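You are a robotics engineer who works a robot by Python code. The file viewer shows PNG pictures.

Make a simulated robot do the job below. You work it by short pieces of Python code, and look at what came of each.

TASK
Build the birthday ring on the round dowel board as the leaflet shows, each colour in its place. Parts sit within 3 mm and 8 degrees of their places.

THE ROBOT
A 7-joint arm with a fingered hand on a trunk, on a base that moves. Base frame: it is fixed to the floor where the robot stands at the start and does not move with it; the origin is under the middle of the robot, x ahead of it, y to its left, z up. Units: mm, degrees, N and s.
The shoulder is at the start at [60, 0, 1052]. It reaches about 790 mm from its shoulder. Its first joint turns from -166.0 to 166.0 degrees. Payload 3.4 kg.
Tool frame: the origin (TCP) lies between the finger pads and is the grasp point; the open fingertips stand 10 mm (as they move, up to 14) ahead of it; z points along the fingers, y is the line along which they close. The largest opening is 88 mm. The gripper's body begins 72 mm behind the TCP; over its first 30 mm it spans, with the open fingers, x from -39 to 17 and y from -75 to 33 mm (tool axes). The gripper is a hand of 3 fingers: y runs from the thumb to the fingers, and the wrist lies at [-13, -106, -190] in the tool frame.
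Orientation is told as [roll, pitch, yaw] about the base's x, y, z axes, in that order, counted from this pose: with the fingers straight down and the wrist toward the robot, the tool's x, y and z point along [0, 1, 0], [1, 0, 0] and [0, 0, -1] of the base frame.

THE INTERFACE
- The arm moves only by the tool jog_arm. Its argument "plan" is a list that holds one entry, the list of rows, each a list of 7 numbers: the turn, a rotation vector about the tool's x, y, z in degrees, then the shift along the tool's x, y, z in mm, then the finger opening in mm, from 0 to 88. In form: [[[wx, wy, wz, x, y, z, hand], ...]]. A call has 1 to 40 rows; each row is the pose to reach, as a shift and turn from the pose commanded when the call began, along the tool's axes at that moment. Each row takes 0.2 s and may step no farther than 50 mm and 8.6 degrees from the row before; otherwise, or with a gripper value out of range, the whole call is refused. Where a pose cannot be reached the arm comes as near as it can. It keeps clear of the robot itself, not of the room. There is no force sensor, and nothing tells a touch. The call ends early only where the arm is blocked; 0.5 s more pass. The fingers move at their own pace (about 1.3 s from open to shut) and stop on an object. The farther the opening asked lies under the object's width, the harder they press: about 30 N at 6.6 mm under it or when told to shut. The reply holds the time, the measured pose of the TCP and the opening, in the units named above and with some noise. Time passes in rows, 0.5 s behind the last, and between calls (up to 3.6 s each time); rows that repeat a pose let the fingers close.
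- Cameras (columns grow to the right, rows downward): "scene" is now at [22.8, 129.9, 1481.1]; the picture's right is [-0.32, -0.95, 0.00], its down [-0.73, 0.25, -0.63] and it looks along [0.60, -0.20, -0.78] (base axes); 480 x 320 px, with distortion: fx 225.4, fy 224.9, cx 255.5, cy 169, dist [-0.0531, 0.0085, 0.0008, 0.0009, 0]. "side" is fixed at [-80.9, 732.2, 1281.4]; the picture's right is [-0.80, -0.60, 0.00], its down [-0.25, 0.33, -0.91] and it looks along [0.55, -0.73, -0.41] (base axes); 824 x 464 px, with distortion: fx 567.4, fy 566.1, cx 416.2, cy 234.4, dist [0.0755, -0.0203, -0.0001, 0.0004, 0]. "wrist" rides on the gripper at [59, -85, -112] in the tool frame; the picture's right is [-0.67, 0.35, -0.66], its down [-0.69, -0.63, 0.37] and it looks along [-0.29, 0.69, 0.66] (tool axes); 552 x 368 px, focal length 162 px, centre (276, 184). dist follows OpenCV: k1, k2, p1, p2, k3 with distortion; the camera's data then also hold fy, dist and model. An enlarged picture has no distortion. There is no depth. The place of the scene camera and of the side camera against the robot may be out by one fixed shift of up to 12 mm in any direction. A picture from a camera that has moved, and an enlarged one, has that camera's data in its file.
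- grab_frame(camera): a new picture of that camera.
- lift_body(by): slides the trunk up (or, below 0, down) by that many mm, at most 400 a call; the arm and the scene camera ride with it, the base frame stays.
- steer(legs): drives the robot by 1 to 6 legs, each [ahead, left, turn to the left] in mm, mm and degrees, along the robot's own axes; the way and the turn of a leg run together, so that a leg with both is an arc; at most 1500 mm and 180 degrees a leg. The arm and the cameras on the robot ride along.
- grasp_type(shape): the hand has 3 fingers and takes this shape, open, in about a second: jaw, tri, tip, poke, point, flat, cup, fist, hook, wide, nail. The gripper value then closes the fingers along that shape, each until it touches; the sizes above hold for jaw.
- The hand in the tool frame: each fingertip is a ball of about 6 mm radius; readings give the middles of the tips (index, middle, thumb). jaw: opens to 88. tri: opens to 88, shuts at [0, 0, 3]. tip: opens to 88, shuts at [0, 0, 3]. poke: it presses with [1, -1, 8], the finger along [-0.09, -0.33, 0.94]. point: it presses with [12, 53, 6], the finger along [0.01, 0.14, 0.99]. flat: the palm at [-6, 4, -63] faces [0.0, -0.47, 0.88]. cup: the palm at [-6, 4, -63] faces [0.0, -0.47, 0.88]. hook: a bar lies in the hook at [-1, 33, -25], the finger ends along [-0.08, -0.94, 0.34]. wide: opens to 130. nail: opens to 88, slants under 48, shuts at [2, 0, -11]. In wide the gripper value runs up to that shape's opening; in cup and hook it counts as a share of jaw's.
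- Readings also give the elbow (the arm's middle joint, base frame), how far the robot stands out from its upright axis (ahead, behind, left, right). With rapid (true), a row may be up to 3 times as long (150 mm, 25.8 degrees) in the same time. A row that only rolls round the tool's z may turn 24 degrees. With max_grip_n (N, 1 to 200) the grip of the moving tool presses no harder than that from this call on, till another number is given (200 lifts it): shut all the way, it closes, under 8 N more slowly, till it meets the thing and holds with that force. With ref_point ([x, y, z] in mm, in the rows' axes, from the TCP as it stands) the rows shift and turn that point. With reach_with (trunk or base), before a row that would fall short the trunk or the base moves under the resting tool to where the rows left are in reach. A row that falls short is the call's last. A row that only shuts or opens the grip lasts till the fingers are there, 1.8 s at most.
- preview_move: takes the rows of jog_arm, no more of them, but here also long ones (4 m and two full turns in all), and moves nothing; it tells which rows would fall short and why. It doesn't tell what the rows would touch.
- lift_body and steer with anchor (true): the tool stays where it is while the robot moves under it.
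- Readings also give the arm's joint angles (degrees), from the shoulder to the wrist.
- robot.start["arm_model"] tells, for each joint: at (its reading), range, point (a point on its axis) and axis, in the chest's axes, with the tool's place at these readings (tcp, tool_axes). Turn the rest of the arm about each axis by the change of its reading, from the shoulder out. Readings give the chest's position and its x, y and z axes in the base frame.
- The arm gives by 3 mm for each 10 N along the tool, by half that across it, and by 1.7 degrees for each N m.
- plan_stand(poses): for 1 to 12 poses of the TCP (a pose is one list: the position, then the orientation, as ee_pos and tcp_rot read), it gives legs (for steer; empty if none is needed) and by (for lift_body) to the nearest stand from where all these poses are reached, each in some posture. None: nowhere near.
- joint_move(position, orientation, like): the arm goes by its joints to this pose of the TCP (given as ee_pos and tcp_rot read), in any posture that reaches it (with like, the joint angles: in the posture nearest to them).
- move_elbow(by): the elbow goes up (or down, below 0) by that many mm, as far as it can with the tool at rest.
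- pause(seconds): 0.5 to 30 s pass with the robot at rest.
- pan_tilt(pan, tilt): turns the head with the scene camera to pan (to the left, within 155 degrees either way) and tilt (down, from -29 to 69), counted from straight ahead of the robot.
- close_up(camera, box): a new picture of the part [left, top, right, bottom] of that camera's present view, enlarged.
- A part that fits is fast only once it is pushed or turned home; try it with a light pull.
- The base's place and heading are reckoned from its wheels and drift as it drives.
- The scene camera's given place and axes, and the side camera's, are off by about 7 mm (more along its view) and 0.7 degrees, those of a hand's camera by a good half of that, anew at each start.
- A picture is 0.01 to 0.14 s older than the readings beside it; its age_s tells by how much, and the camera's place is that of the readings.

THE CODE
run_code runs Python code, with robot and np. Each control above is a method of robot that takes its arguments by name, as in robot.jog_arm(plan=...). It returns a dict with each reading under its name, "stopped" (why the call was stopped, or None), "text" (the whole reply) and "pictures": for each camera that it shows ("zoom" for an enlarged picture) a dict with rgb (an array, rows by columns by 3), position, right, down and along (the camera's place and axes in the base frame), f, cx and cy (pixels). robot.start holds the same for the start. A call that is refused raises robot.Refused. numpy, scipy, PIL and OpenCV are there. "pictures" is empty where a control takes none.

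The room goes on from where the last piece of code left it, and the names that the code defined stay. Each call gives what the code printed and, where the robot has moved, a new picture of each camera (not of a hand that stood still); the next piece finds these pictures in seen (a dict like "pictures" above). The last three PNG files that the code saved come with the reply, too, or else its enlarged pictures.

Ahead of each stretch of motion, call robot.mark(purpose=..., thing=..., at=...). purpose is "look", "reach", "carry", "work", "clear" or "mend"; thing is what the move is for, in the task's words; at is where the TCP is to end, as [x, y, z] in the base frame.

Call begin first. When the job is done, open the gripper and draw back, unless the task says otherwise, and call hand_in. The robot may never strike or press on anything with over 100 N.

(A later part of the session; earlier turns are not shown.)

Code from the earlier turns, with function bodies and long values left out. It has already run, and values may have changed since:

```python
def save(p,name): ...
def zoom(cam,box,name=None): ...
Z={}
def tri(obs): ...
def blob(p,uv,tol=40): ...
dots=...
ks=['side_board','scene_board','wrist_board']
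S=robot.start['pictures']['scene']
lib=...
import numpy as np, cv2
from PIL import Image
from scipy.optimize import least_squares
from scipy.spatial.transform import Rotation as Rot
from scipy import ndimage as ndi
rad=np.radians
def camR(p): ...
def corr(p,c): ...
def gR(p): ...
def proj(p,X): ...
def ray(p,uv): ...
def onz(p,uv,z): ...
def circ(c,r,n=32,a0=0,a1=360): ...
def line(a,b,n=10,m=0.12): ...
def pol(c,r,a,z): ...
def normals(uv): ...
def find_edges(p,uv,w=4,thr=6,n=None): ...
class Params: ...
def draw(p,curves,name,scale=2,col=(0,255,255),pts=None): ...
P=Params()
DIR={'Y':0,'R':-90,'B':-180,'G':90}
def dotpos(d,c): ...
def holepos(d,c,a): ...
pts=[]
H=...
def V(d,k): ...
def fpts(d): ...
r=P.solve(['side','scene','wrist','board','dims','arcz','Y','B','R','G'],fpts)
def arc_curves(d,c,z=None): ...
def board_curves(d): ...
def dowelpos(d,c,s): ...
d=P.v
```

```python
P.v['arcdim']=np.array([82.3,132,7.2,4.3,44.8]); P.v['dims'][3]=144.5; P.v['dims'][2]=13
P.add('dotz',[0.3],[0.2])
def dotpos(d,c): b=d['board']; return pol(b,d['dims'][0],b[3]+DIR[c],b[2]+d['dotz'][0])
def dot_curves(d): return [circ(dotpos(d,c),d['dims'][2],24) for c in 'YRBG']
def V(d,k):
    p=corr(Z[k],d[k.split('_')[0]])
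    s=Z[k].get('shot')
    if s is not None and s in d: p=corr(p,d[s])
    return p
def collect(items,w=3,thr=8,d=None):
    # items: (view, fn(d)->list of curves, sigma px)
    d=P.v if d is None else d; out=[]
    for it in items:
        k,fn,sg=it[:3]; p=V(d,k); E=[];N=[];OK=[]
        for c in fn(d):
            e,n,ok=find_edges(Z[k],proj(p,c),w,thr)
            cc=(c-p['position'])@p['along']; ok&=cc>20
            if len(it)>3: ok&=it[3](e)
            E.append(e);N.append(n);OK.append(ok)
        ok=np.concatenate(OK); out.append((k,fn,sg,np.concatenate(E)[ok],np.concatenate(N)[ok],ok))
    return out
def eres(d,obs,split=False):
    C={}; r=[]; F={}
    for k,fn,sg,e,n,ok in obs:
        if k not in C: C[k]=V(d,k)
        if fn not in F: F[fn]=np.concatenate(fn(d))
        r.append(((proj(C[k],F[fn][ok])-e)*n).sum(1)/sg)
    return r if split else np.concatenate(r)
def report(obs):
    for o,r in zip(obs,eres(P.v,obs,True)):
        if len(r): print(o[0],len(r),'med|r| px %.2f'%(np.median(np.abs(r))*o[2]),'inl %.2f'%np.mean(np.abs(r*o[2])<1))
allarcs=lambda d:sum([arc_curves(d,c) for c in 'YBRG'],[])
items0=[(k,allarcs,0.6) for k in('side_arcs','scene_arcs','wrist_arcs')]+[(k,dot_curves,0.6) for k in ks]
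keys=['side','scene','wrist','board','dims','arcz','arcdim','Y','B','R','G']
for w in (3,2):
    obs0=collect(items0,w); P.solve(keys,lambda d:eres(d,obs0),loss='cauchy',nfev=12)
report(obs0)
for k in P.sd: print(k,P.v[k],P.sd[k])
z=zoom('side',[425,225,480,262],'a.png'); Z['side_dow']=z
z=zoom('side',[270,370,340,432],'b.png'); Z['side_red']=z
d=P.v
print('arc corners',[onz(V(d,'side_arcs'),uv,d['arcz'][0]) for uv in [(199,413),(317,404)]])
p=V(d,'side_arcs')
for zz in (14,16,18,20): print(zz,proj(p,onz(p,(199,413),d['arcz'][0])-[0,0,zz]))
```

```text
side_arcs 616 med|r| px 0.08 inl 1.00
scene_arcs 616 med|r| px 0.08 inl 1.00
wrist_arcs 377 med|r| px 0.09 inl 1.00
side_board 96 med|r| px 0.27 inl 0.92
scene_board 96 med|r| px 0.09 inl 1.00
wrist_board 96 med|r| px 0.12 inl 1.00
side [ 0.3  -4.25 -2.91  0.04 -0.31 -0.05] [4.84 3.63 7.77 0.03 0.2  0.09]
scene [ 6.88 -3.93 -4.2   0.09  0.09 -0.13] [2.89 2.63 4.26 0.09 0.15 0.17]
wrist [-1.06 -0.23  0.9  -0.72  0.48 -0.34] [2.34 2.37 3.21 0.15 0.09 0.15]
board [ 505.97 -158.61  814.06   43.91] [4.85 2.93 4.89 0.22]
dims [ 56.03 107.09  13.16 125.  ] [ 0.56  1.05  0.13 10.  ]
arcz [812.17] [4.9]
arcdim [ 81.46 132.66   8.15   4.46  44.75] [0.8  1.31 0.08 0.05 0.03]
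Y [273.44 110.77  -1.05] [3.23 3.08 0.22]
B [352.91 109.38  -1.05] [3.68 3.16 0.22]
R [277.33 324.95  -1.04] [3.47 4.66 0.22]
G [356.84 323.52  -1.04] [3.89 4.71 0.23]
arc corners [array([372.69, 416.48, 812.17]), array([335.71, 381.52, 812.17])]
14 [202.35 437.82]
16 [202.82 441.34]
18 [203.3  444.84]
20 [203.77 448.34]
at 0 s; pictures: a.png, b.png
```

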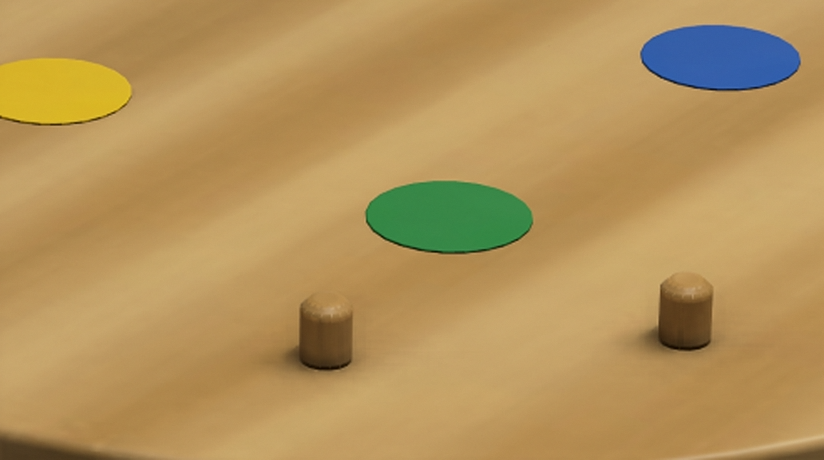

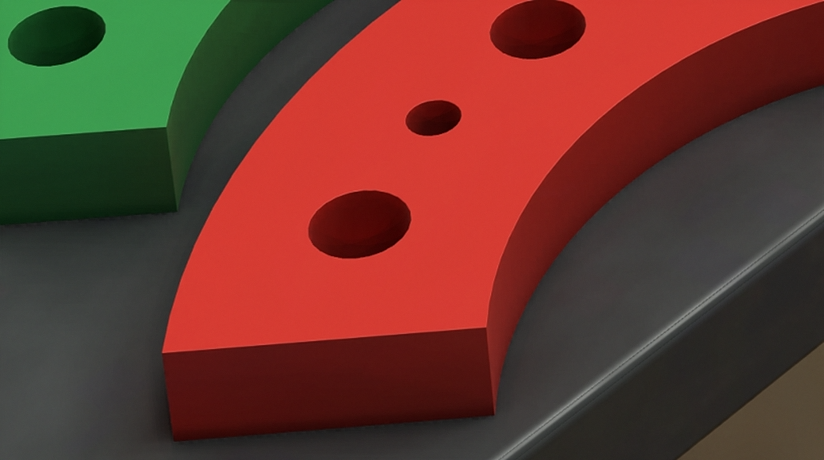

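```python
d=P.v
def T(*obs): return tri([(V(d,k),uv) for k,uv in obs])
def tri(obs):
    A=np.zeros((3,3));b=np.zeros(3)
    for p,uv in obs:
        o,dd=ray(p,uv); M=np.eye(3)-np.outer(dd,dd); A+=M;b+=M@o
    X=np.linalg.solve(A,b)
    return X,[round(float(np.linalg.norm(np.cross(X-ray(p,uv)[0],ray(p,uv)[1]))),1) for p,uv in obs]
Z['side_leaf']=zoom('side',[85,105,405,385]); Z['scene_leaf']=zoom('scene',[85,90,250,215])
for n,a,b in [('BR',(659,262),(437,232)),('TR',(550,13),(426,26)),('TL',(153,103),(44,86)),('BL',(318,455),(137,308))]:
    print(n,T(('side_leaf',a),('scene_leaf',b)))
for n,a,b in [('h0',(110,212),(127,79)),('h5',(622,336),(251,247)),('c0',(211,27),(205,17)),('c5',(722,122),(357,177)),('gn',(162,96),(167,38)),('tree',(675,211),(305,207)),('corner',(657,394),(244,279)),('corner2',(770,306),(350,246)),('corner3',(42,239),(101,76))]:
    print(n,T(('side_tray',a),('scene_tray',b)))
R0=np.array([[0,1,0],[1,0,0],[0,0,-1.]]).T
def Rof(rpy): return Rot.from_euler('xyz',rpy,degrees=True).as_matrix()@R0
def row_to(cur,pos,R,hand):
    p0,Rc=cur
    return list(np.degrees(Rot.from_matrix(Rc.T@R).as_rotvec()))+list(Rc.T@(np.asarray(pos)-p0))+[hand]
cur=(np.array(robot.start['ee_pos']),Rof([0,0,0]))
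def prev(lst):
    rows=[[float(x) for x in row_to(cur,p[:3],Rof([0,0,p[3]]),60)] for p in lst]
    r=robot.preview_move(plan=[rows]); print(r['text']); return r
prev([(380,109,900,0),(380,109,810,0),(380,109,880,0),(583,-84,880,45),(583,-84,828,45),(583,-84,880,45),(384,323,880,0),(384,323,810,0),(384,323,880,0),(400,0,880,-20),(580,-236,880,-45),(580,-236,828,-45),(580,-236,880,-45),
 (460,107,880,0),(460,107,810,0),(460,107,880,0),(429,-100,880,-70),(429,-233,880,-135),(429,-233,828,-135)])
prev([(464,322,880,0),(464,322,810,0),(464,322,880,0),(400,100,880,70),(432,-81,880,135),(432,-81,828,135)])
```

```text
BR (array([511.33,   0.78, 800.36]), [0.7, 0.7])
TR (array([ 697.64,  -43.65, 1043.9 ]), [9.8, 9.8])
TL (array([ 674.31,  425.52, 1064.94]), [0.0, 0.0])
BL (array([518.05, 430.35, 801.52]), [0.4, 0.4])
h0 (array([ 648.02, -353.08,  826.43]), [0.4, 0.4])
h5 (array([ 358.45, -352.12,  826.97]), [0.0, 0.0])
c0 (array([ 645.99, -444.59,  906.59]), [0.9, 0.9])
c5 (array([ 359.98, -451.17,  905.83]), [0.1, 0.1])
gn (array([ 650.22, -401.22,  878.91]), [1.2, 1.2])
tree (array([ 359.89, -401.9 ,  874.64]), [0.7, 0.7])
corner (array([ 331.07, -331.38,  812.04]), [0.7, 0.7])
corner2 (array([ 331.49, -469.21,  811.77]), [0.4, 0.4])
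corner3 (array([ 678.8 , -333.59,  810.68]), [0.3, 0.3])
would fall short: row 1, 2, 3, 4 (row 1: joint 4 at its end (1 is at the shoulder); short by 282.0 mm and 0.0 degrees; another posture of the arm reaches the last pose; with reach_with the robot looks for a place from which the rows are in reach)
fingertips at the last pose, as now bent (base frame): [[398.0, -271.0, 826.0], [387.0, -262.0, 825.0], [464.0, -198.0, 827.0]]
would fall short: row 1, 2, 3, 4 (row 1: joint 4 at its end (1 is at the shoulder); short by 481.0 mm and 0.0 degrees; another posture of the arm reaches the last pose; with reach_with the robot looks for a place from which the rows are in reach)
fingertips at the last pose, as now bent (base frame): [[394.0, -50.0, 826.0], [403.0, -39.0, 825.0], [467.0, -116.0, 827.0]]
at 0 s; pictures: scene, wrist, side, 029_zoom.png, 030_zoom.png
```

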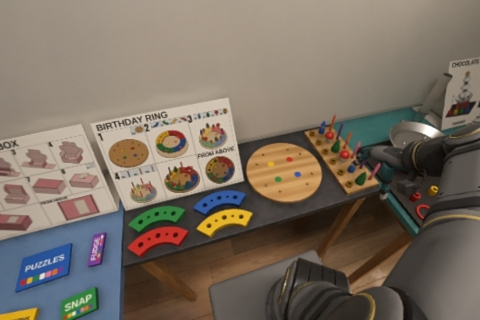

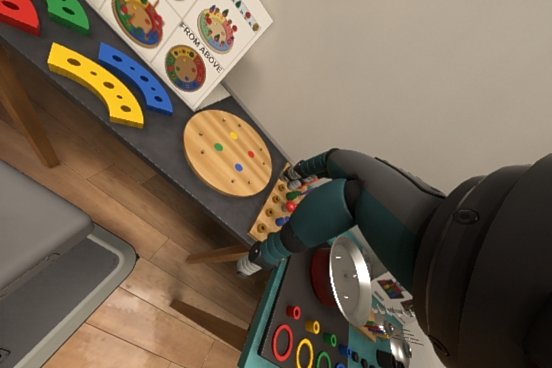

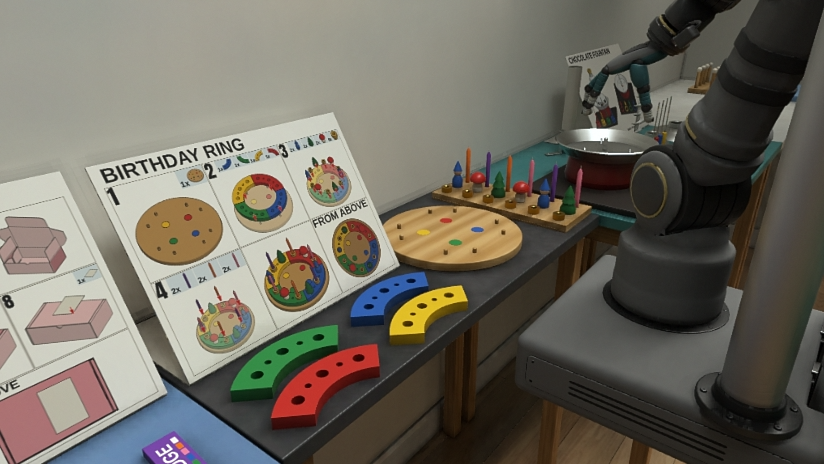

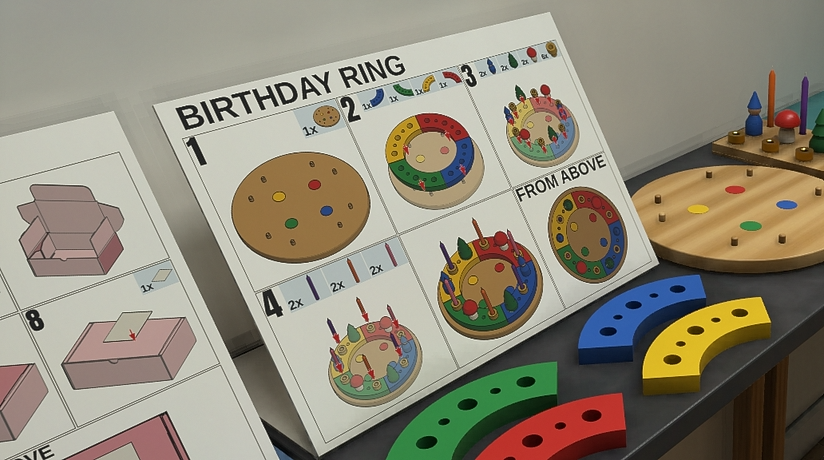

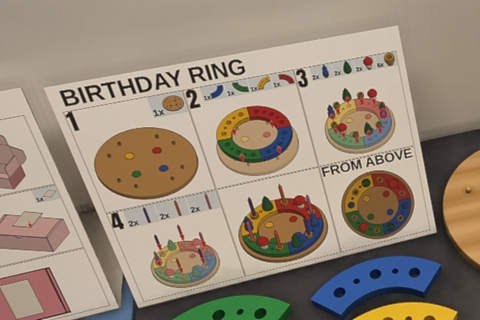

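```python
AM=robot.start['arm_model']; q0=np.array(AM['at']); RNG=np.array(AM['range']); PT=np.array(AM['point']); AX=np.array(AM['axis']); AX/=np.linalg.norm(AX,axis=1)[:,None]
TA=np.array(AM['tool_axes']).T; U,_,Vt=np.linalg.svd(TA); TA=U@Vt
def fk(q,ch=(0,0,1052)):
    R=np.eye(3); t=np.zeros(3); pts=[]
    for i in range(7):
        pts.append(R@PT[i]+t)
        Ri=Rot.from_rotvec(AX[i]*rad(q[i]-q0[i])).as_matrix()
        t=R@(PT[i]-Ri@PT[i])+t; R=R@Ri
    return R@np.array(AM['tcp'])+t+ch,R@TA,np.array(pts)+ch
def ik(pos,R,qs,ch=(0,0,1052),wel=0.02):
    def f(q):
        p,Rq,pts=fk(q,ch)
        return np.concatenate([p-pos,3*np.degrees(Rot.from_matrix(Rq.T@R).as_rotvec()),0.01*(q-qs),[wel*q[2]]])
    r=least_squares(f,np.clip(qs,RNG[:,0]+.1,RNG[:,1]-.1),bounds=(RNG[:,0],RNG[:,1]))
    return r.x,np.linalg.norm(r.fun[:6])
def track(way,q,ch,n=6):
    for a,b in zip(way[:-1],way[1:]):
        mx=0
        for t in np.linspace(0,1,n+1)[1:]:
            w=np.array(a)*(1-t)+np.array(b)*t
            q,e=ik(w[:3],Rof([0,0,w[3]]),q,ch); mx=max(mx,e)
        print(b,np.round(q),'err %.1f'%mx)
    return q
ch=(0,0,1117)
q=track([(226,-221,1144,0),(430,-150,1000,0),(430,50,880,0),(380,109,860,0),(380,109,810,0),(380,109,860,0),(583,-84,880,45),(583,-84,828,45),(430,50,880,0),(384,323,810,0),(430,50,870,0),(580,-236,828,-45),(460,107,810,0),(429,-100,880,-70),(429,-233,828,-135),(430,50,880,0),(464,322,810,0),(400,100,880,70),(432,-81,828,135)],q0,ch)
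```

```text
(430, -150, 1000, 0) [ 33.   5.   2. 127.  52.  23. -76.] err 0.0
(430, 50, 880, 0) [ -42.   25.  -34.  139.  164.   17. -148.] err 0.0
(380, 109, 860, 0) [ -80.   37.  -53.  145.  164.   20. -122.] err 0.0
(380, 109, 810, 0) [ -79.   55.  -48.  140.  164.   30. -109.] err 0.0
(380, 109, 860, 0) [ -80.   37.  -53.  145.  164.   20. -122.] err 0.0
(583, -84, 880, 45) [  18.   53.   -3.   78.   54.   46. -103.] err 0.0
(583, -84, 828, 45) [  20.   61.    0.   75.   55.   42. -107.] err 0.0
(430, 50, 880, 0) [ -42.   25.  -34.  139.  164.   17. -148.] err 0.0
(384, 323, 810, 0) [-87.  57. -37. 107. 150.  -9. -82.] err 0.0
(430, 50, 870, 0) [ -42.   28.  -33.  138.  164.   19. -147.] err 0.0
(580, -236, 828, -45) [   9.   59.  -17.   82.  157.   -9. -127.] err 0.0
(460, 107, 810, 0) [ -54.   50.  -36.  124.  164.   21. -127.] err 0.0
(429, -100, 880, -70) [-19.  29. -21. 126. 117. -28. -51.] err 0.0
(429, -233, 828, -135) [ 19.  56.  -0.  85. 143. -63. -40.] err 0.0
(430, 50, 880, 0) [ -2.  21.   7. 139.  22. -18. -17.] err 0.0
(464, 322, 810, 0) [-44.  54.   3.  93.  99. -28. -62.] err 0.0
(400, 100, 880, 70) [  -0.   27.   -1.  127. -106.  -37.   44.] err 0.0
(432, -81, 828, 135) [  17.   59.   -1.   78. -163.  -77.   18.] err 0.0
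at 0 s; pictures: none, as the robot has not moved
```

```python
poses={'Yp':(380,109,812,0),'Gp':(464,322,812,0),'Rp':(384,323,812,0),'Yq':(583,-84,830,45),'Rq':(580,-236,830,-45),'Bq':(429,-233,830,-135),'Bq+':(429,-233,880,-135),'Gq':(432,-81,830,135),'Gq+':(432,-81,880,135),
'h_near':(358,-352,822,0),'h_far':(648,-353,822,-20),'c_far':(648,-446,890,-30),'c_far+':(648,-446,930,-30),'c_near':(360,-450,890,0),'ring_near':(399,-158,845,0),'ring_near-40':(399,-158,845,-40),'ring_near_hi':(399,-158,960,-40),'ring_far':(613,-158,845,-20)}
for ch in [(15,-150,1052),(15,-150,970),(15,-150,920)]:
    print(ch)
    for k,w in poses.items():
        az=np.degrees(np.arctan2(w[1]-ch[1],w[0]-60-ch[0]))
        rel=w[3]-az
        q,e=ik(np.array(w[:3],float),Rof([0,0,w[3]]),np.array([-az,30,0,90,0,50,-rel]),ch,0.1)
        print('  ',k,np.round(q),'err %.1f'%e,'wr %.0f'%np.linalg.norm(fk(q,ch)[2][5]-fk(q,ch)[2][1]))
r=robot.plan_stand(poses=[list(map(float,poses[k][:3]))+[0,0,poses[k][3]] for k in ['Yp','Gp','Rp','Yq','Rq','Bq','Gq','h_near','h_far','c_far','c_far+','ring_near-40']]); print(r['text'])
```

```text
(15, -150, 1052)
   Yp [-51.  28.  -0. 127. -89.  28. 134.] err 0.0 wr 320
   Gp [-59.  66.  -1.  53. -43.  48.  85.] err 0.0 wr 542
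   Rp [-67.  57.  -1.  71. -48.  47.  99.] err 0.0 wr 506
   Yq [  3.  43.   1.  93.  59.  31. -96.] err 0.0 wr 443
   Rq [  2.  39.  -1. 100. -65.  26.  99.] err 0.0 wr 422
   Bq [ -0.  39.  -0. 100. -27.  71. 151.] err 0.0 wr 420
   Bq+ [ -0.  32.  -0. 101. -26.  77. 148.] err 0.0 wr 419
   Gq [  -0.   42.    0.   94.   26.   73. -149.] err 0.0 wr 441
   Gq+ [  -0.   36.    0.   94.   26.   79. -146.] err 0.0 wr 440
   h_near [  50.   21.   -0.  136.   95.   28. -139.] err 0.0 wr 280
   h_far [21. 55.  0. 72.  2. 16. -2.] err 0.0 wr 503
   c_far [28. 57. -0. 55. -2. 31.  3.] err 0.0 wr 538
   c_far+ [28. 54. -0. 53. -2. 36.  3.] err 0.0 wr 542
   c_near [  61.   20.    0.  117.   58.   38. -106.] err 0.0 wr 361
   ring_near [  6.   8.   0. 147. -20. -10.  15.] err 9.7 wr 233
   ring_near-40 [-12.  10.   0. 145. -90.  28. 136.] err 0.0 wr 240
   ring_near_hi [-12. -13.   0. 141. -50.  39.  88.] err 0.0 wr 258
   ring_far [ -3.  39.  -1.  96. -53.  16.  70.] err 0.0 wr 434
(15, -150, 970)
   Yp [-51.  12.  -0. 127. -64.  31. 105.] err 0.0 wr 318
   Gp [-59.  57.  -0.  54. -39.  54.  78.] err 0.0 wr 540
   Rp [-67.  47.  -0.  72. -43.  53.  91.] err 0.0 wr 504
   Yq [  3.  32.   0.  93.  47.  37. -81.] err 0.0 wr 444
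   Rq [  2.  28.  -0.  99. -48.  33.  79.] err 0.0 wr 424
   Bq [ -0.  28.  -0. 100. -25.  81. 146.] err 0.0 wr 422
   Bq+ [ -0.  23.  -0.  97. -25.  88. 142.] err 0.0 wr 431
   Gq [  -0.   32.    0.   93.   26.   83. -144.] err 0.0 wr 443
   Gq+ [  -0.   27.    0.   91.   25.   90. -141.] err 0.0 wr 451
   h_near [  51.    4.   -0.  136.   65.   31. -105.] err 0.0 wr 280
   h_far [21. 46.  0. 72.  1. 25. -2.] err 0.0 wr 503
   c_far [28. 52. -0. 49. -2. 42.  3.] err 0.0 wr 549
   c_far+ [28. 52. -0. 42. -1. 49.  2.] err 0.0 wr 558
   c_near [ 60.  10.   0. 113.  46.  47. -90.] err 0.0 wr 376
   ring_near [  5. -12.  -0. 147.  20.  10. -24.] err 3.5 wr 233
   ring_near-40 [-12.  -8.   0. 144. -58.  34.  99.] err 0.0 wr 248
   ring_near_hi [-12. -22.   0. 132. -37.  51.  71.] err 0.0 wr 299
   ring_far [ -3.  29.  -0.  95. -33.  25.  48.] err 0.0 wr 438
(15, -150, 920)
   Yp [-51.   5.   0. 125. -52.  37.  91.] err 0.0 wr 327
   Gp [-59.  54.  -0.  51. -36.  60.  73.] err 0.0 wr 545
   Rp [-67.  43.  -0.  69. -40.  58.  85.] err 0.0 wr 510
   Yq [  2.  28.   0.  90.  41.  43. -73.] err 0.0 wr 452
   Rq [  2.  23.  -0.  97. -41.  38.  70.] err 0.0 wr 432
   Bq [ -0.  23.  -0.  97. -25.  88. 142.] err 0.0 wr 431
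   Bq+ [ -0.  19.  -0.  93. -25.  95. 139.] err 0.0 wr 445
   Gq [  -0.   27.    0.   91.   25.   90. -141.] err 0.0 wr 451
   Gq+ [  -0.   24.    0.   86.   26.   97. -138.] err 0.0 wr 465
   h_near [ 50.  -4.  -0. 133.  51.  37. -89.] err 0.0 wr 292
   h_far [21. 42.  0. 69.  1. 32. -1.] err 0.0 wr 509
   c_far [28. 52. -0. 40. -1. 51.  2.] err 0.0 wr 561
   c_far+ [28. 57. -0. 23. -1. 63.  2.] err 0.0 wr 573
   c_near [ 60.   6.  -0. 108.  41.  53. -82.] err 0.0 wr 393
   ring_near [  5. -21.  -0. 144.   9.  20. -13.] err 0.0 wr 246
   ring_near-40 [-12. -16.   0. 140. -46.  41.  84.] err 0.0 wr 265
   ring_near_hi [-12. -24.   0. 124. -33.  59.  64.] err 0.0 wr 331
   ring_far [ -2.  25.  -0.  92. -26.  31.  41.] err 0.0 wr 448
legs: [[225.0, -150.0, 0.0], [0.0, 0.0, 15.0]]
by: -300.0
at 0 s; pictures: scene, wrist, side
```

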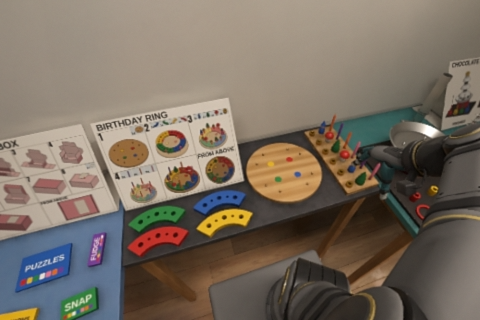

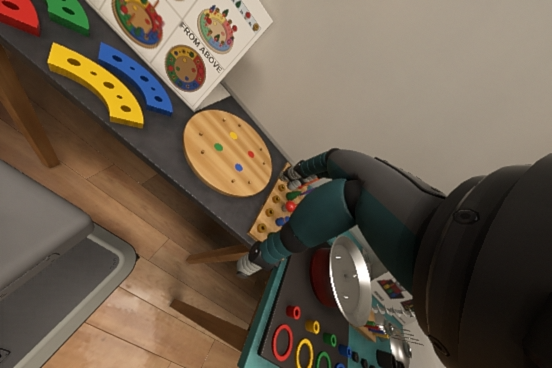

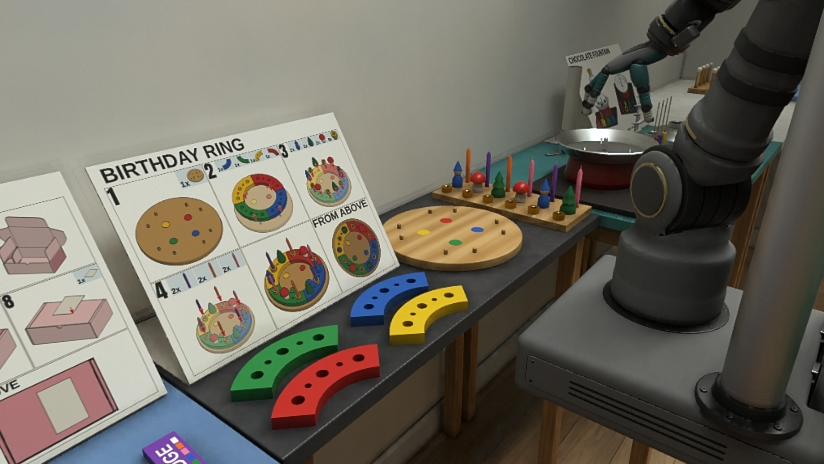

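```python
Z['scene_teal']=zoom('scene',[350,170,450,250],'a.png'); Z['wrist_teal']=zoom('wrist',[200,250,330,368],'b.png')
Z['side_wall']=zoom('side',[380,120,520,215],'c.png')
```

```text
at 0 s; pictures: a.png, b.png, c.png
```

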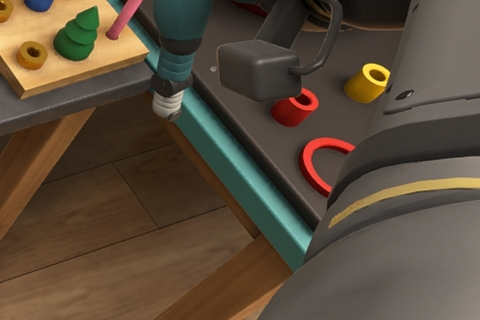

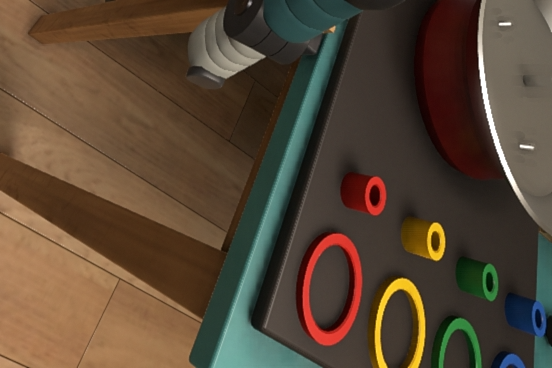

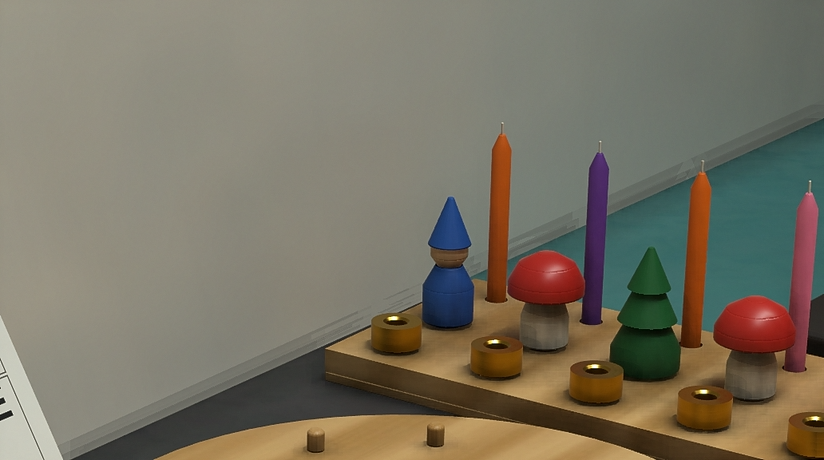

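```python
d=P.v
print('red ring',T(('scene_teal',(303,100)),('wrist_teal',(375,195))))
print('yel ring',T(('scene_teal',(376,73)),('wrist_teal',(436,241))))
for zz in (780,794):
  print([onz(V(d,'scene_teal'),uv,zz) for uv in [(200,122),(305,250)]],[onz(V(d,'wrist_teal'),uv,zz) for uv in [(205,365),(318,70)]])
print('far edge',[onz(V(d,'side_wall'),uv,794) for uv in [(80,455),(300,355)]],[onz(V(d,'scene_board'),uv,794) for uv in [(45,38),(310,0)]],[onz(V(d,'wrist_board'),uv,794) for uv in [(318,3),(495,222)]])
print('near edge',[onz(V(d,'scene_arcs'),uv,794) for uv in [(60,305),(470,177)]])
Z['side_tray1']=zoom('side',[430,142,520,212],'a.png'); Z['side_tray2']=zoom('side',[505,155,595,230],'b.png')
Z['side_tray3']=zoom('side',[520,180,590,222],'c.png')
```

```text
red ring (array([ 237.28, -561.05,  820.19]), [0.5, 0.5])
yel ring (array([ 229.99, -617.95,  845.34]), [0.5, 0.5])
[array([ 261.57, -490.37,  780.  ]), array([ 129.05, -488.45,  780.  ])] [array([ 104.09, -480.78,  780.  ]), array([ 307.59, -493.21,  780.  ])]
[array([ 256.8 , -478.21,  794.  ]), array([ 126.91, -476.33,  794.  ])] [array([ 105.32, -469.85,  794.  ]), array([ 301.86, -481.86,  794.  ])]
far edge [array([ 711.33, -181.  ,  794.  ]), array([ 709.07, -354.56,  794.  ])] [array([714.33, -38.3 , 794.  ]), array([ 679.52, -323.92,  794.  ])] [array([715.7, -50.7, 794. ]), array([ 693.17, -335.17,  794.  ])]
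near edge [array([322.43, 395.26, 794.  ]), array([320.48,  14.62, 794.  ])]
at 0 s; pictures: a.png, b.png, c.png
```

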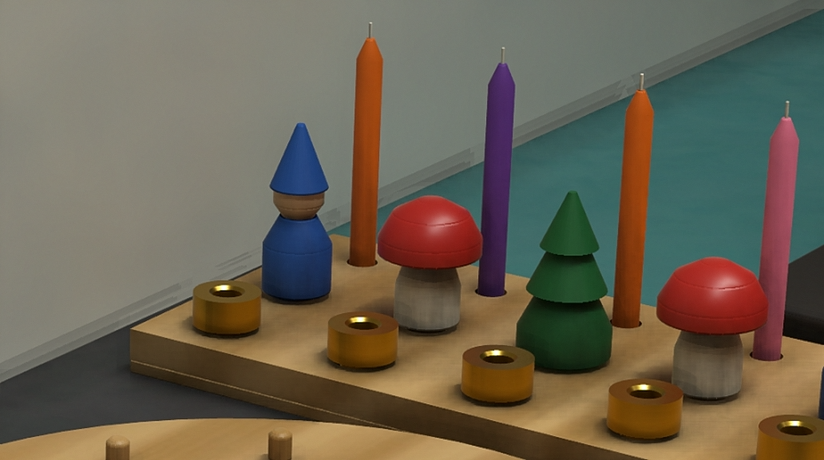

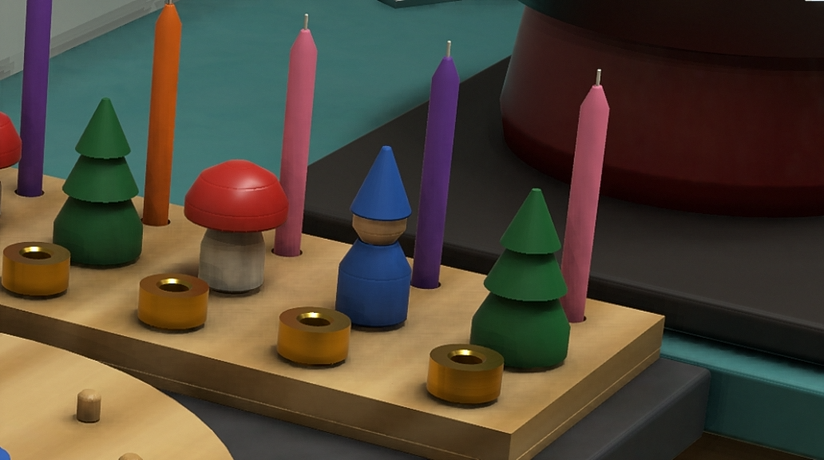

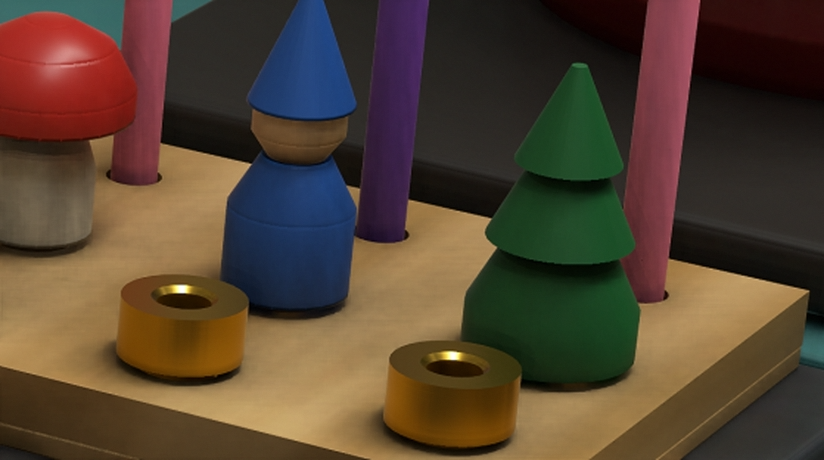

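```python
robot.mark(purpose='reach',thing='yellow arc',at=[380,109,812])
r=robot.steer(legs=[[10,-150,0]]); print(r['text'])
def zoom_at(cam,key,X,half=None,name=None,shot=None,margin=0):
    # enlarged picture round the world points X
    p=robot.grab_frame(camera=cam)['pictures'][cam]; pc=corr(p,P.v[cam])
    X=np.atleast_2d(X); c=(X-pc['position'])@pc['R'].T; xy=c[:,:2]/np.maximum(c[:,2:],5)
    if 'dist' in p:
        r2=(xy**2).sum(1,keepdims=True); xy=xy*(1+p['dist'][0]*r2+p['dist'][1]*r2**2)
    uv=xy*p['f']+[p['cx'],p['cy']]; Hh,W=p['rgb'].shape[:2]
    lo=uv.min(0)-margin; hi=uv.max(0)+margin
    mid=(lo+hi)/2; s=max((hi-lo)[0]/W,(hi-lo)[1]/Hh,1/6 if half is None else half); s=min(s,1)
    h=np.array([W,Hh])*s/2; mid=np.clip(mid,h,np.array([W,Hh])-h)
    z=zoom(cam,list(mid-h)+list(mid+h),name); z['shot']=shot; Z[key]=z; return z
def arcbox(c): 
    a=P.v[c]; return np.array([pol(a,r_,a[2]+an,P.v['arcz'][0]) for r_ in(80,133) for an in(-45,-20,0,20,45)])
def boardbox(r=145): return circ(P.v['board'],r,16)
for cam in('scene','wrist'):
    zoom_at(cam,cam+'_board1',boardbox(),shot=cam+'_s1',margin=4); zoom_at(cam,cam+'_arcs1',np.vstack([arcbox(c) for c in 'YBRG']),shot=cam+'_s1',margin=4)
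r=robot.lift_body(by=-80); print(r['text'])
for cam in('scene','wrist'):
    zoom_at(cam,cam+'_board2',boardbox(),shot=cam+'_s2',margin=4); zoom_at(cam,cam+'_arcs2',np.vstack([arcbox(c) for c in 'YBRG']),shot=cam+'_s2',margin=4)
last=r
draw(V(P.v,'scene_arcs2'),allarcs(P.v),'a.png');draw(V(P.v,'wrist_arcs2'),allarcs(P.v),'b.png');draw(V(P.v,'wrist_board2'),dot_curves(P.v),'c.png')
```

```text
t: 1.7
ee_pos: [236.6, -371.2, 1078.4]
tcp_rot: [0.0, -0.1, 0.3]
opening: 87.5
shape: jaw
fingertips: [[5.7, 49.0, 2.0], [-9.3, 49.6, 3.0], [0.8, -49.6, 1.3]]
joint angles: [38.4, -26.9, -28.4, 125.8, 23.4, 63.9, -73.7]
elbow: [-12.5, -110.6, 1298.1]
trunk travel left (down, up): [-525.0, 65.0]
robot x, y, heading: [13.1, -146.5, 0.4]
stands out: [289.0, 245.0, 268.0, 278.0]
chest position: [8.1, -152.9, 1051.5]
chest axes: [[1.0, 0.0065, 0.0009], [-0.0065, 1.0, -0.0002], [-0.0009, 0.0002, 1.0]]
head pan, tilt: [-18.8, 50.9]
t: 3.3
ee_pos: [236.2, -371.8, 999.2]
tcp_rot: [0.0, -0.1, 0.3]
opening: 87.5
shape: jaw
fingertips: [[5.7, 49.0, 2.0], [-9.3, 49.6, 3.0], [0.8, -49.6, 1.3]]
joint angles: [38.7, -26.9, -28.2, 125.7, 23.5, 64.1, -73.7]
elbow: [-13.0, -108.4, 1215.5]
trunk travel left (down, up): [-445.0, 145.0]
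robot x, y, heading: [13.1, -146.4, 0.4]
stands out: [289.0, 245.0, 268.0, 278.0]
chest position: [9.2, -150.6, 971.1]
chest axes: [[1.0, 0.0064, 0.0009], [-0.0064, 1.0, -0.0003], [-0.0009, 0.0003, 1.0]]
head pan, tilt: [-18.8, 50.9]
at 3 s; pictures: scene, wrist, side, a.png, b.png, c.png
```

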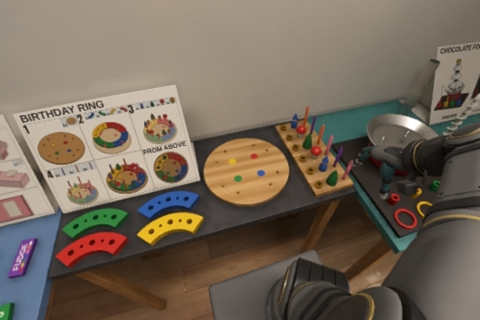

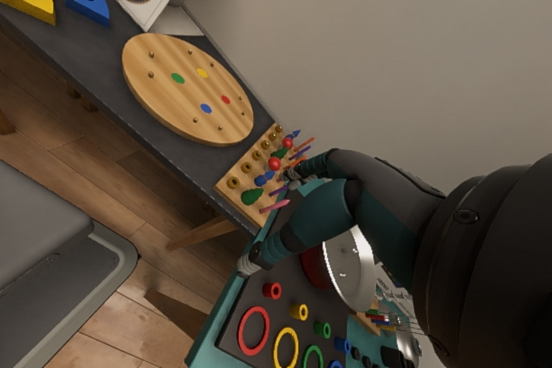

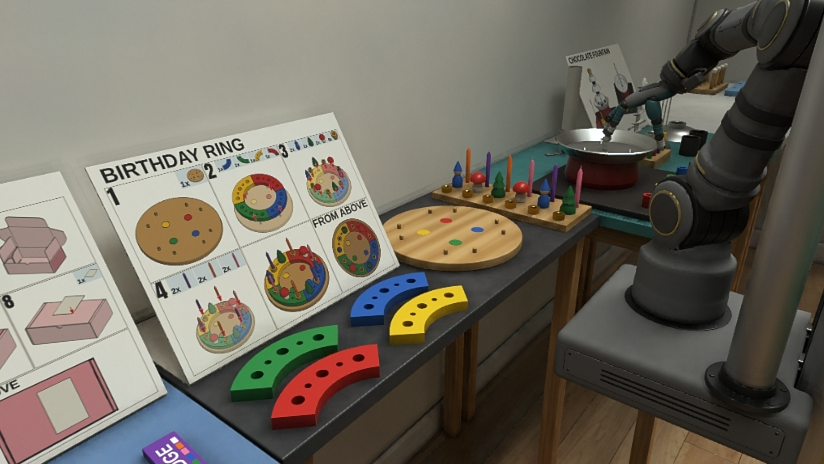

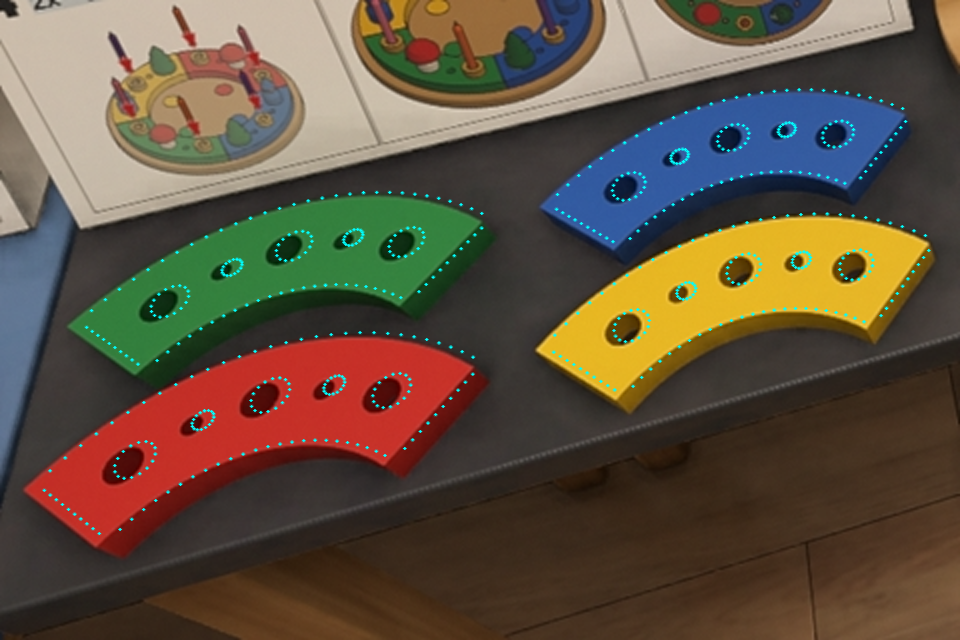

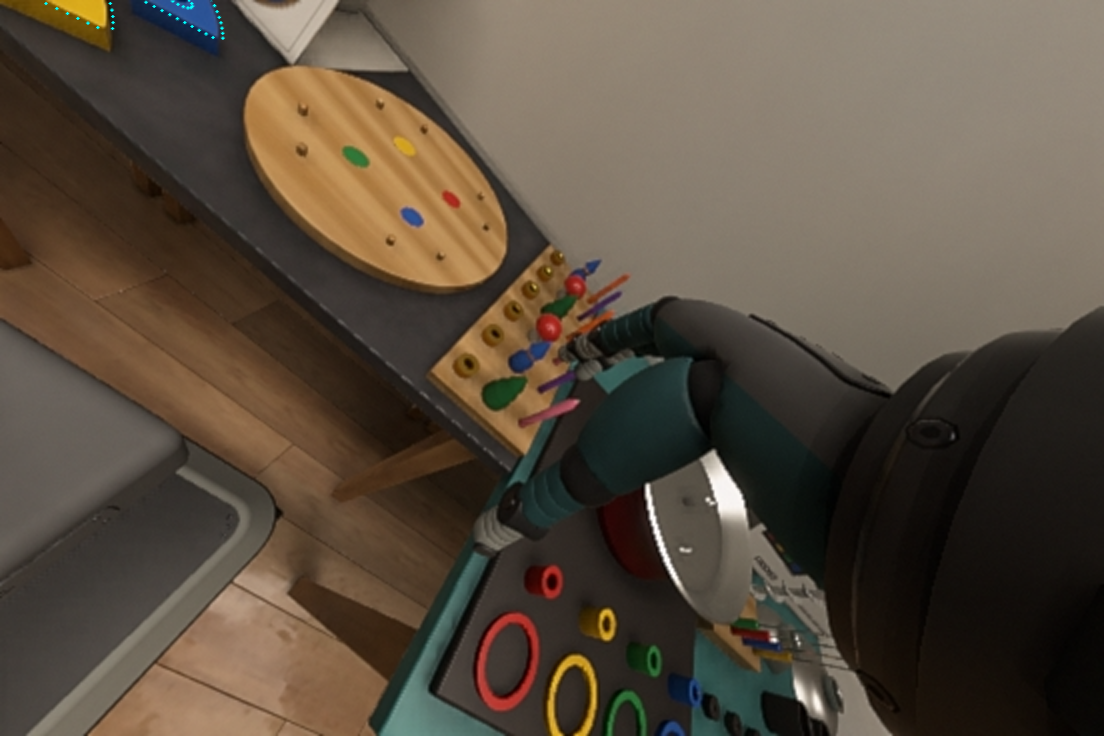

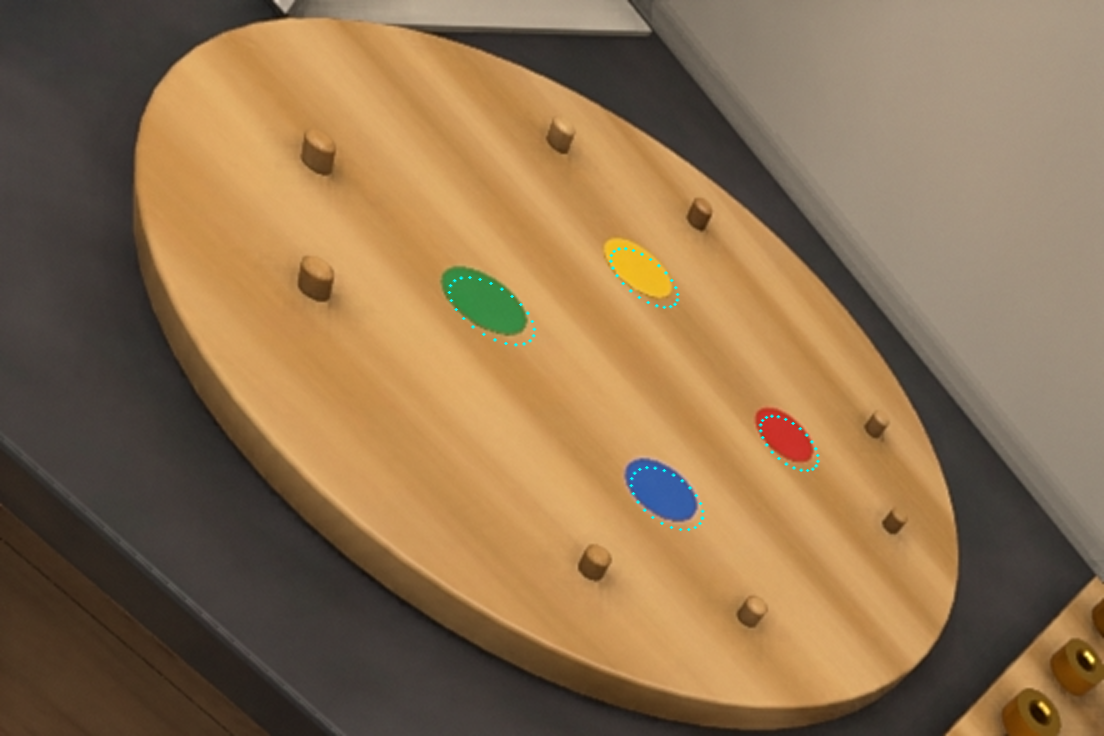

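```python
for k in list(Z):
    if 'shot' not in Z[k]:
        cam=k.split('_')[0]; Z[k]['shot']=cam+'_s0' if cam!='side' else None; Z[k]['old']=(cam!='side')
for k,ee in (('wrist_board',robot.start['ee_pos']),('wrist_board1',[236.6,-371.2,1078.4]),('wrist_board2',last['ee_pos'])):
    print(Z[k]['position'],Z[k]['position']-ee,np.round(Z[k]['along'],4).tolist(),np.round(Z[k]['right'],4).tolist())
for k in('scene_board','scene_board1','scene_board2'): print(Z[k]['position'],np.round(Z[k]['along'],4).tolist())
P.add('odo',[0,0,0],[4,4,0.4])
def V(d,k):
    p=Z[k]
    if p.get('old'):
        o=d['odo']; Rz=Rot.from_euler('z',o[2],degrees=True).as_matrix()
        p=dict(p); p['position']=Rz@p['position']+[o[0],o[1],0]
        for a in('right','down','along'): p[a]=Rz@p[a]
    p=corr(p,d[k.split('_')[0]])
    s=Z[k].get('shot')
    if s is not None and s in d: p=corr(p,d[s])
    return p
SH=[.4,.4,.4,.06,.06,.06]
def addshot(s,sig=SH): P.add(s,np.zeros(6),sig)
def coarse(items,shot,ws=(9,6,3,2)):
    pr=P.prior[shot]; P.prior[shot]=(pr[0],np.array([3,3,3,.5,.5,.5]))
    for w in ws:
        o=collect(items,w); P.solve([shot],lambda d:eres(d,o),loss='cauchy',fs=max(1,w/1.5),nfev=8)
    P.prior[shot]=pr; return collect(items,2)
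for cam in('scene','wrist'):
    for i in range(3): addshot(f'{cam}_s{i}')
OBS={'0':obs0}
for cam in('scene','wrist'):
    for i in(1,2):
        its=[(f'{cam}_board{i}',dot_curves,0.6)]+([(f'{cam}_arcs{i}',allarcs,0.6)] if cam=='scene' or i==1 else [])
        OBS[f'{cam}{i}']=coarse(its,f'{cam}_s{i}'); report(OBS[f'{cam}{i}'])
shots=[f'{c}_s{i}' for c in('scene','wrist') for i in range(3)]
allobs=sum(OBS.values(),[])
P.solve(keys+['odo']+shots,lambda d:eres(d,allobs),loss='cauchy',nfev=15); report(allobs)
for k in P.sd: print(k,P.v[k],P.sd[k])
```

```text
[ 139.4 -161.8 1190.7] [-86.4  59.4 112. ] [0.694, -0.2849, -0.6611] [0.3483, -0.6708, 0.6547]
[ 150.6 -313.2 1190. ] [-86.   58.  111.6] [0.6972, -0.2813, -0.6595] [0.3522, -0.6667, 0.6568]
[ 149.6 -312.5 1110.7] [-86.6  59.3 111.5] [0.6967, -0.2824, -0.6594] [0.3508, -0.6678, 0.6566]
[  22.8  129.9 1481.1] [0.5979, -0.2032, -0.7754]
[  31.2  -22.5 1481.1] [0.5992, -0.1992, -0.7754]
[  31.3  -22.1 1400.6] [0.5992, -0.1994, -0.7754]
scene_board1 96 med|r| px 0.08 inl 1.00
scene_arcs1 616 med|r| px 0.07 inl 1.00
scene_board2 96 med|r| px 0.09 inl 1.00
scene_arcs2 616 med|r| px 0.07 inl 1.00
wrist_board1 96 med|r| px 0.12 inl 1.00
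wrist_arcs1 176 med|r| px 0.18 inl 1.00
wrist_board2 96 med|r| px 0.11 inl 1.00
side_arcs 616 med|r| px 0.11 inl 1.00
scene_arcs 616 med|r| px 0.05 inl 1.00
wrist_arcs 377 med|r| px 0.08 inl 1.00
side_board 96 med|r| px 0.26 inl 0.86
scene_board 96 med|r| px 0.06 inl 1.00
wrist_board 96 med|r| px 0.09 inl 1.00
scene_board1 96 med|r| px 0.07 inl 1.00
scene_arcs1 616 med|r| px 0.05 inl 1.00
scene_board2 96 med|r| px 0.08 inl 1.00
scene_arcs2 616 med|r| px 0.05 inl 1.00
wrist_board1 96 med|r| px 0.10 inl 1.00
wrist_arcs1 176 med|r| px 0.17 inl 1.00
wrist_board2 96 med|r| px 0.09 inl 1.00
side [ 5.9  -7.29  7.2   0.05 -0.36 -0.06] [4.36 2.95 5.16 0.03 0.19 0.09]
scene [ 8.76 -3.34  0.93  0.11  0.18 -0.04] [2.53 2.46 3.41 0.06 0.14 0.17]
wrist [-1.64 -1.07 -0.17 -0.85  0.51 -0.25] [2.31 2.33 3.15 0.15 0.09 0.14]
board [ 500.52 -157.23  819.43   43.97] [3.33 2.79 3.32 0.21]
dims [ 55.27 105.56  12.93 125.  ] [ 0.27  0.52  0.07 10.  ]
arcz [817.64] [3.32]
arcdim [ 80.26 130.8    8.     4.36  44.77] [0.39 0.64 0.04 0.03 0.02]
Y [270.93 108.33  -1.  ] [3.02 2.94 0.21]
B [349.29 106.97  -1.01] [3.13 3.01 0.22]
R [274.59 319.42  -1.  ] [3.37 3.6  0.21]
G [352.99 318.05  -1.01] [3.47 3.66 0.22]
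odo [-0.73 -0.03  0.17] [0.73 0.91 0.06]
scene_s0 [-0.04  0.03 -0.21  0.    0.01  0.01] [0.37 0.36 0.33 0.04 0.04 0.05]
scene_s1 [ 0.05 -0.13 -0.1   0.01 -0.01  0.  ] [0.33 0.35 0.3  0.04 0.04 0.04]
scene_s2 [ 0.02  0.09  0.31 -0.01  0.   -0.01] [0.33 0.36 0.33 0.04 0.04 0.04]
wrist_s0 [ 0.08 -0.    0.14 -0.    0.04 -0.03] [0.35 0.37 0.35 0.05 0.05 0.05]
wrist_s1 [-0.08 -0.01 -0.18 -0.02 -0.02  0.04] [0.34 0.34 0.34 0.05 0.04 0.04]
wrist_s2 [-0.05 -0.01  0.03 -0.01  0.   -0.02] [0.35 0.34 0.36 0.05 0.05 0.05]
at 3 s; pictures: none, as the robot has not moved
```

```python
from scipy.spatial.transform import Slerp
class St: pass
C=St(); C.p=np.array([236.3,-371.6,998.8]); C.R=Rof([0,-0.05,0.33]); C.h=88.; C.log=[]
def asR(o): return Rof([0,0,o]) if np.isscalar(o) else (Rof(o) if np.ndim(o)==1 else o)
def path(way,acc=14.,wmax=8.0):
    # way: (pos, orientation, opening, mm per row, blend radius); corners are rounded, speed eases in and out
    K=[(C.p,C.R,C.h)]+[(np.array(w[0],float),asR(w[1]),float(w[2])) for w in way]
    n=len(way); vm=[w[3] for w in way]; bl=[0]+[(w[4] if len(w)>4 else 0) for w in way]
    rv=[Rot.from_matrix(K[i][1].T@K[i+1][1]).as_rotvec() for i in range(n)]
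    L=[max(np.linalg.norm(K[i+1][0]-K[i][0]),np.degrees(np.linalg.norm(rv[i]))*2,1e-6) for i in range(n)]
    S=np.concatenate([[0],np.cumsum(L)]); s=np.linspace(0,S[-1],max(int(S[-1]*4),50))
    def ramp(x,r): return np.maximum(x,0) if r<=0 else np.where(x<-r,0,np.where(x>r,x,(x+r)**2/(4*r)))
    r_=[0]+[min(bl[i],L[i-1]*(.95 if i==1 else .5),L[i]*(.95 if i==n-1 else .5)) for i in range(1,n)]+[0]
    F=np.array([np.clip((ramp(s-S[i],r_[i])-ramp(s-S[i+1],r_[i+1]))/L[i],0,1) for i in range(n)])
    pos=K[0][0]+F.T@np.array([K[i+1][0]-K[i][0] for i in range(n)])
    hand=K[0][2]+F.T@np.array([K[i+1][2]-K[i][2] for i in range(n)])
    Rr=Rot.from_matrix(np.tile(K[0][1],(len(s),1,1)))
    for i in range(n): Rr=Rr*Rot.from_rotvec(F[i][:,None]*rv[i])
    dp=np.linalg.norm(np.diff(pos,axis=0),axis=1); da=np.degrees((Rr[:-1].inv()*Rr[1:]).magnitude())
    seg=np.clip(np.searchsorted(S,s[1:])-1,0,n-1); dl=np.maximum(np.maximum(dp,da*2),1e-9)
    v=np.minimum(np.array(vm,float)[seg],dl/np.maximum(da,1e-12)*wmax)
    v[0]=min(v[0],4); v[-1]=min(v[-1],3)
    for i in range(1,len(v)): v[i]=min(v[i],np.sqrt(v[i-1]**2+2*acc*dl[i]))
    for i in range(len(v)-2,-1,-1): v[i]=min(v[i],np.sqrt(v[i+1]**2+2*acc*dl[i]))
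    t=np.concatenate([[0],np.cumsum(dl/v)]); N=max(int(np.ceil(t[-1])),1)
    idx=np.clip(np.searchsorted(t,np.linspace(0,t[-1],N+1)[1:]),0,len(s)-1); idx[-1]=len(s)-1
    return [(pos[i],Rr[i].as_matrix(),float(np.clip(hand[i],0,88))) for i in idx]
def rows_of(ps): return [[float(x) for x in row_to((C.p,C.R),p,R,h)] for p,R,h in ps]
def run(ps,check=True,**kw):
    global last
    assert len(ps)<=40,len(ps)
    rows=rows_of(ps)
    if check:
        t=robot.preview_move(plan=[rows])['text']
        if 'fall short' in t and 'no row' not in t.lower(): print(t); raise RuntimeError('short')
    r=robot.jog_arm(plan=[rows],**kw); last=r
    C.p,C.R,C.h=ps[-1][0].copy(),ps[-1][1].copy(),ps[-1][2]
    e=np.array(r['ee_pos'])-C.p; er=np.degrees(Rot.from_matrix(Rof(r['tcp_rot'])@C.R.T).as_rotvec()); C.log.append((C.p.copy(),e,er))
    print(f"t {r['t']} rows {len(ps)} stopped {r['stopped']} cmd {C.p} err {e} rot {er} open {r['opening']} tips {r['fingertips']} q {r['joint angles']} chest z {r['chest position'][2]}")
    return r
d=P.v
gY=holepos(d,'Y',0); print(gY)
ps=path([((430,-200,960),0,80,48,110),((410,40,915),-1,68,48,90),((gY[0],gY[1]-1,865),-1,64,40)])
print(len(ps)); print(robot.preview_move(plan=[rows_of(ps)])['text'])
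```

```text
[376.47 106.49 817.64]
16
every row is in reach
fingertips at the last pose, as now bent (base frame): [[426.0, 110.0, 863.0], [426.0, 95.0, 862.0], [326.0, 106.0, 864.0]]
at 3 s; pictures: scene, wrist, side
```

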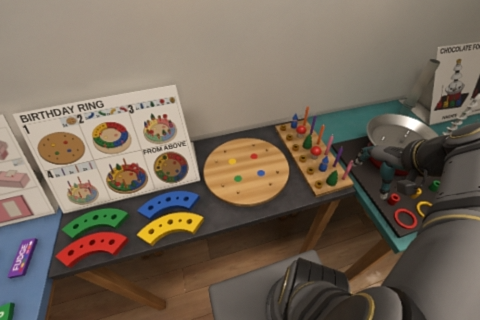

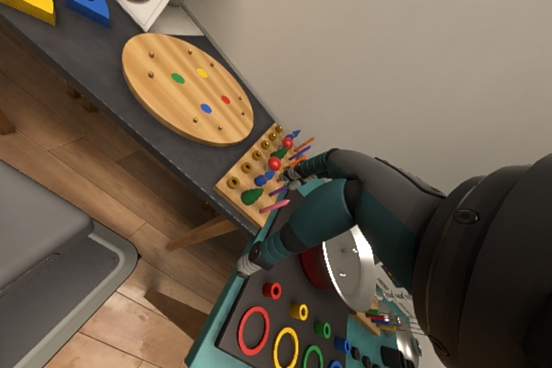

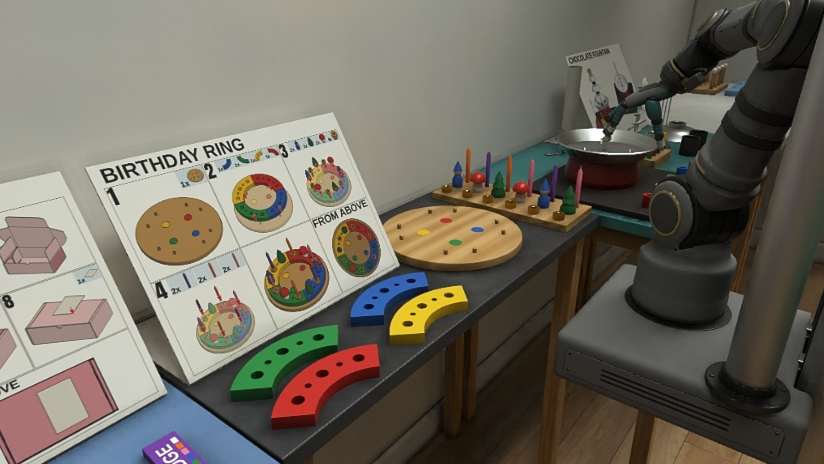

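```python
TRB=np.array([[x,y,z] for x in(330,675) for y in(-330,-465) for z in(815,)]+[[358,-447,912],[642,-440,912]])
zoom_at('scene','scene_tray2',TRB,shot='scene_s2',margin=2); zoom_at('wrist','wrist_tray2',TRB,shot='wrist_s2',margin=2)
robot.mark(purpose='reach',thing='yellow arc',at=[376,107,814])
ps=path([((430,-200,960),0,80,48,110),((410,40,915),-1,68,48,90),((gY[0],gY[1]+1,865),-1,64,40)])
r=run(ps)
addshot('wrist_s3')
zoom_at('wrist','wrist_arcs3',np.vstack([arcbox(c) for c in 'YB']),shot='wrist_s3',margin=4)
zoom_at('wrist','wrist_board3',boardbox(),shot='wrist_s3',margin=4)
draw(V(P.v,'wrist_arcs3'),allarcs(P.v),'a.png');draw(V(P.v,'wrist_board3'),dot_curves(P.v),'b.png')
zoom_at('side','side_tmp',[C.p+[0,0,60],C.p-[0,0,60]],name='c.png',margin=10);
```

```text
t 8.0 rows 16 stopped None cmd [376.47 107.49 865.  ] err [-0.97  0.11 -0.6 ] rot [-0.1 -0.2 -0. ] open 64.2 tips [[5.2, 37.6, 3.0], [-9.7, 37.9, 3.1], [-0.3, -38.9, 2.9]] q [55.5, -26.0, 98.0, 124.4, -4.7, 26.4, 54.4] chest z 971.7
at 8 s; pictures: scene, wrist, side, a.png, b.png, c.png
```

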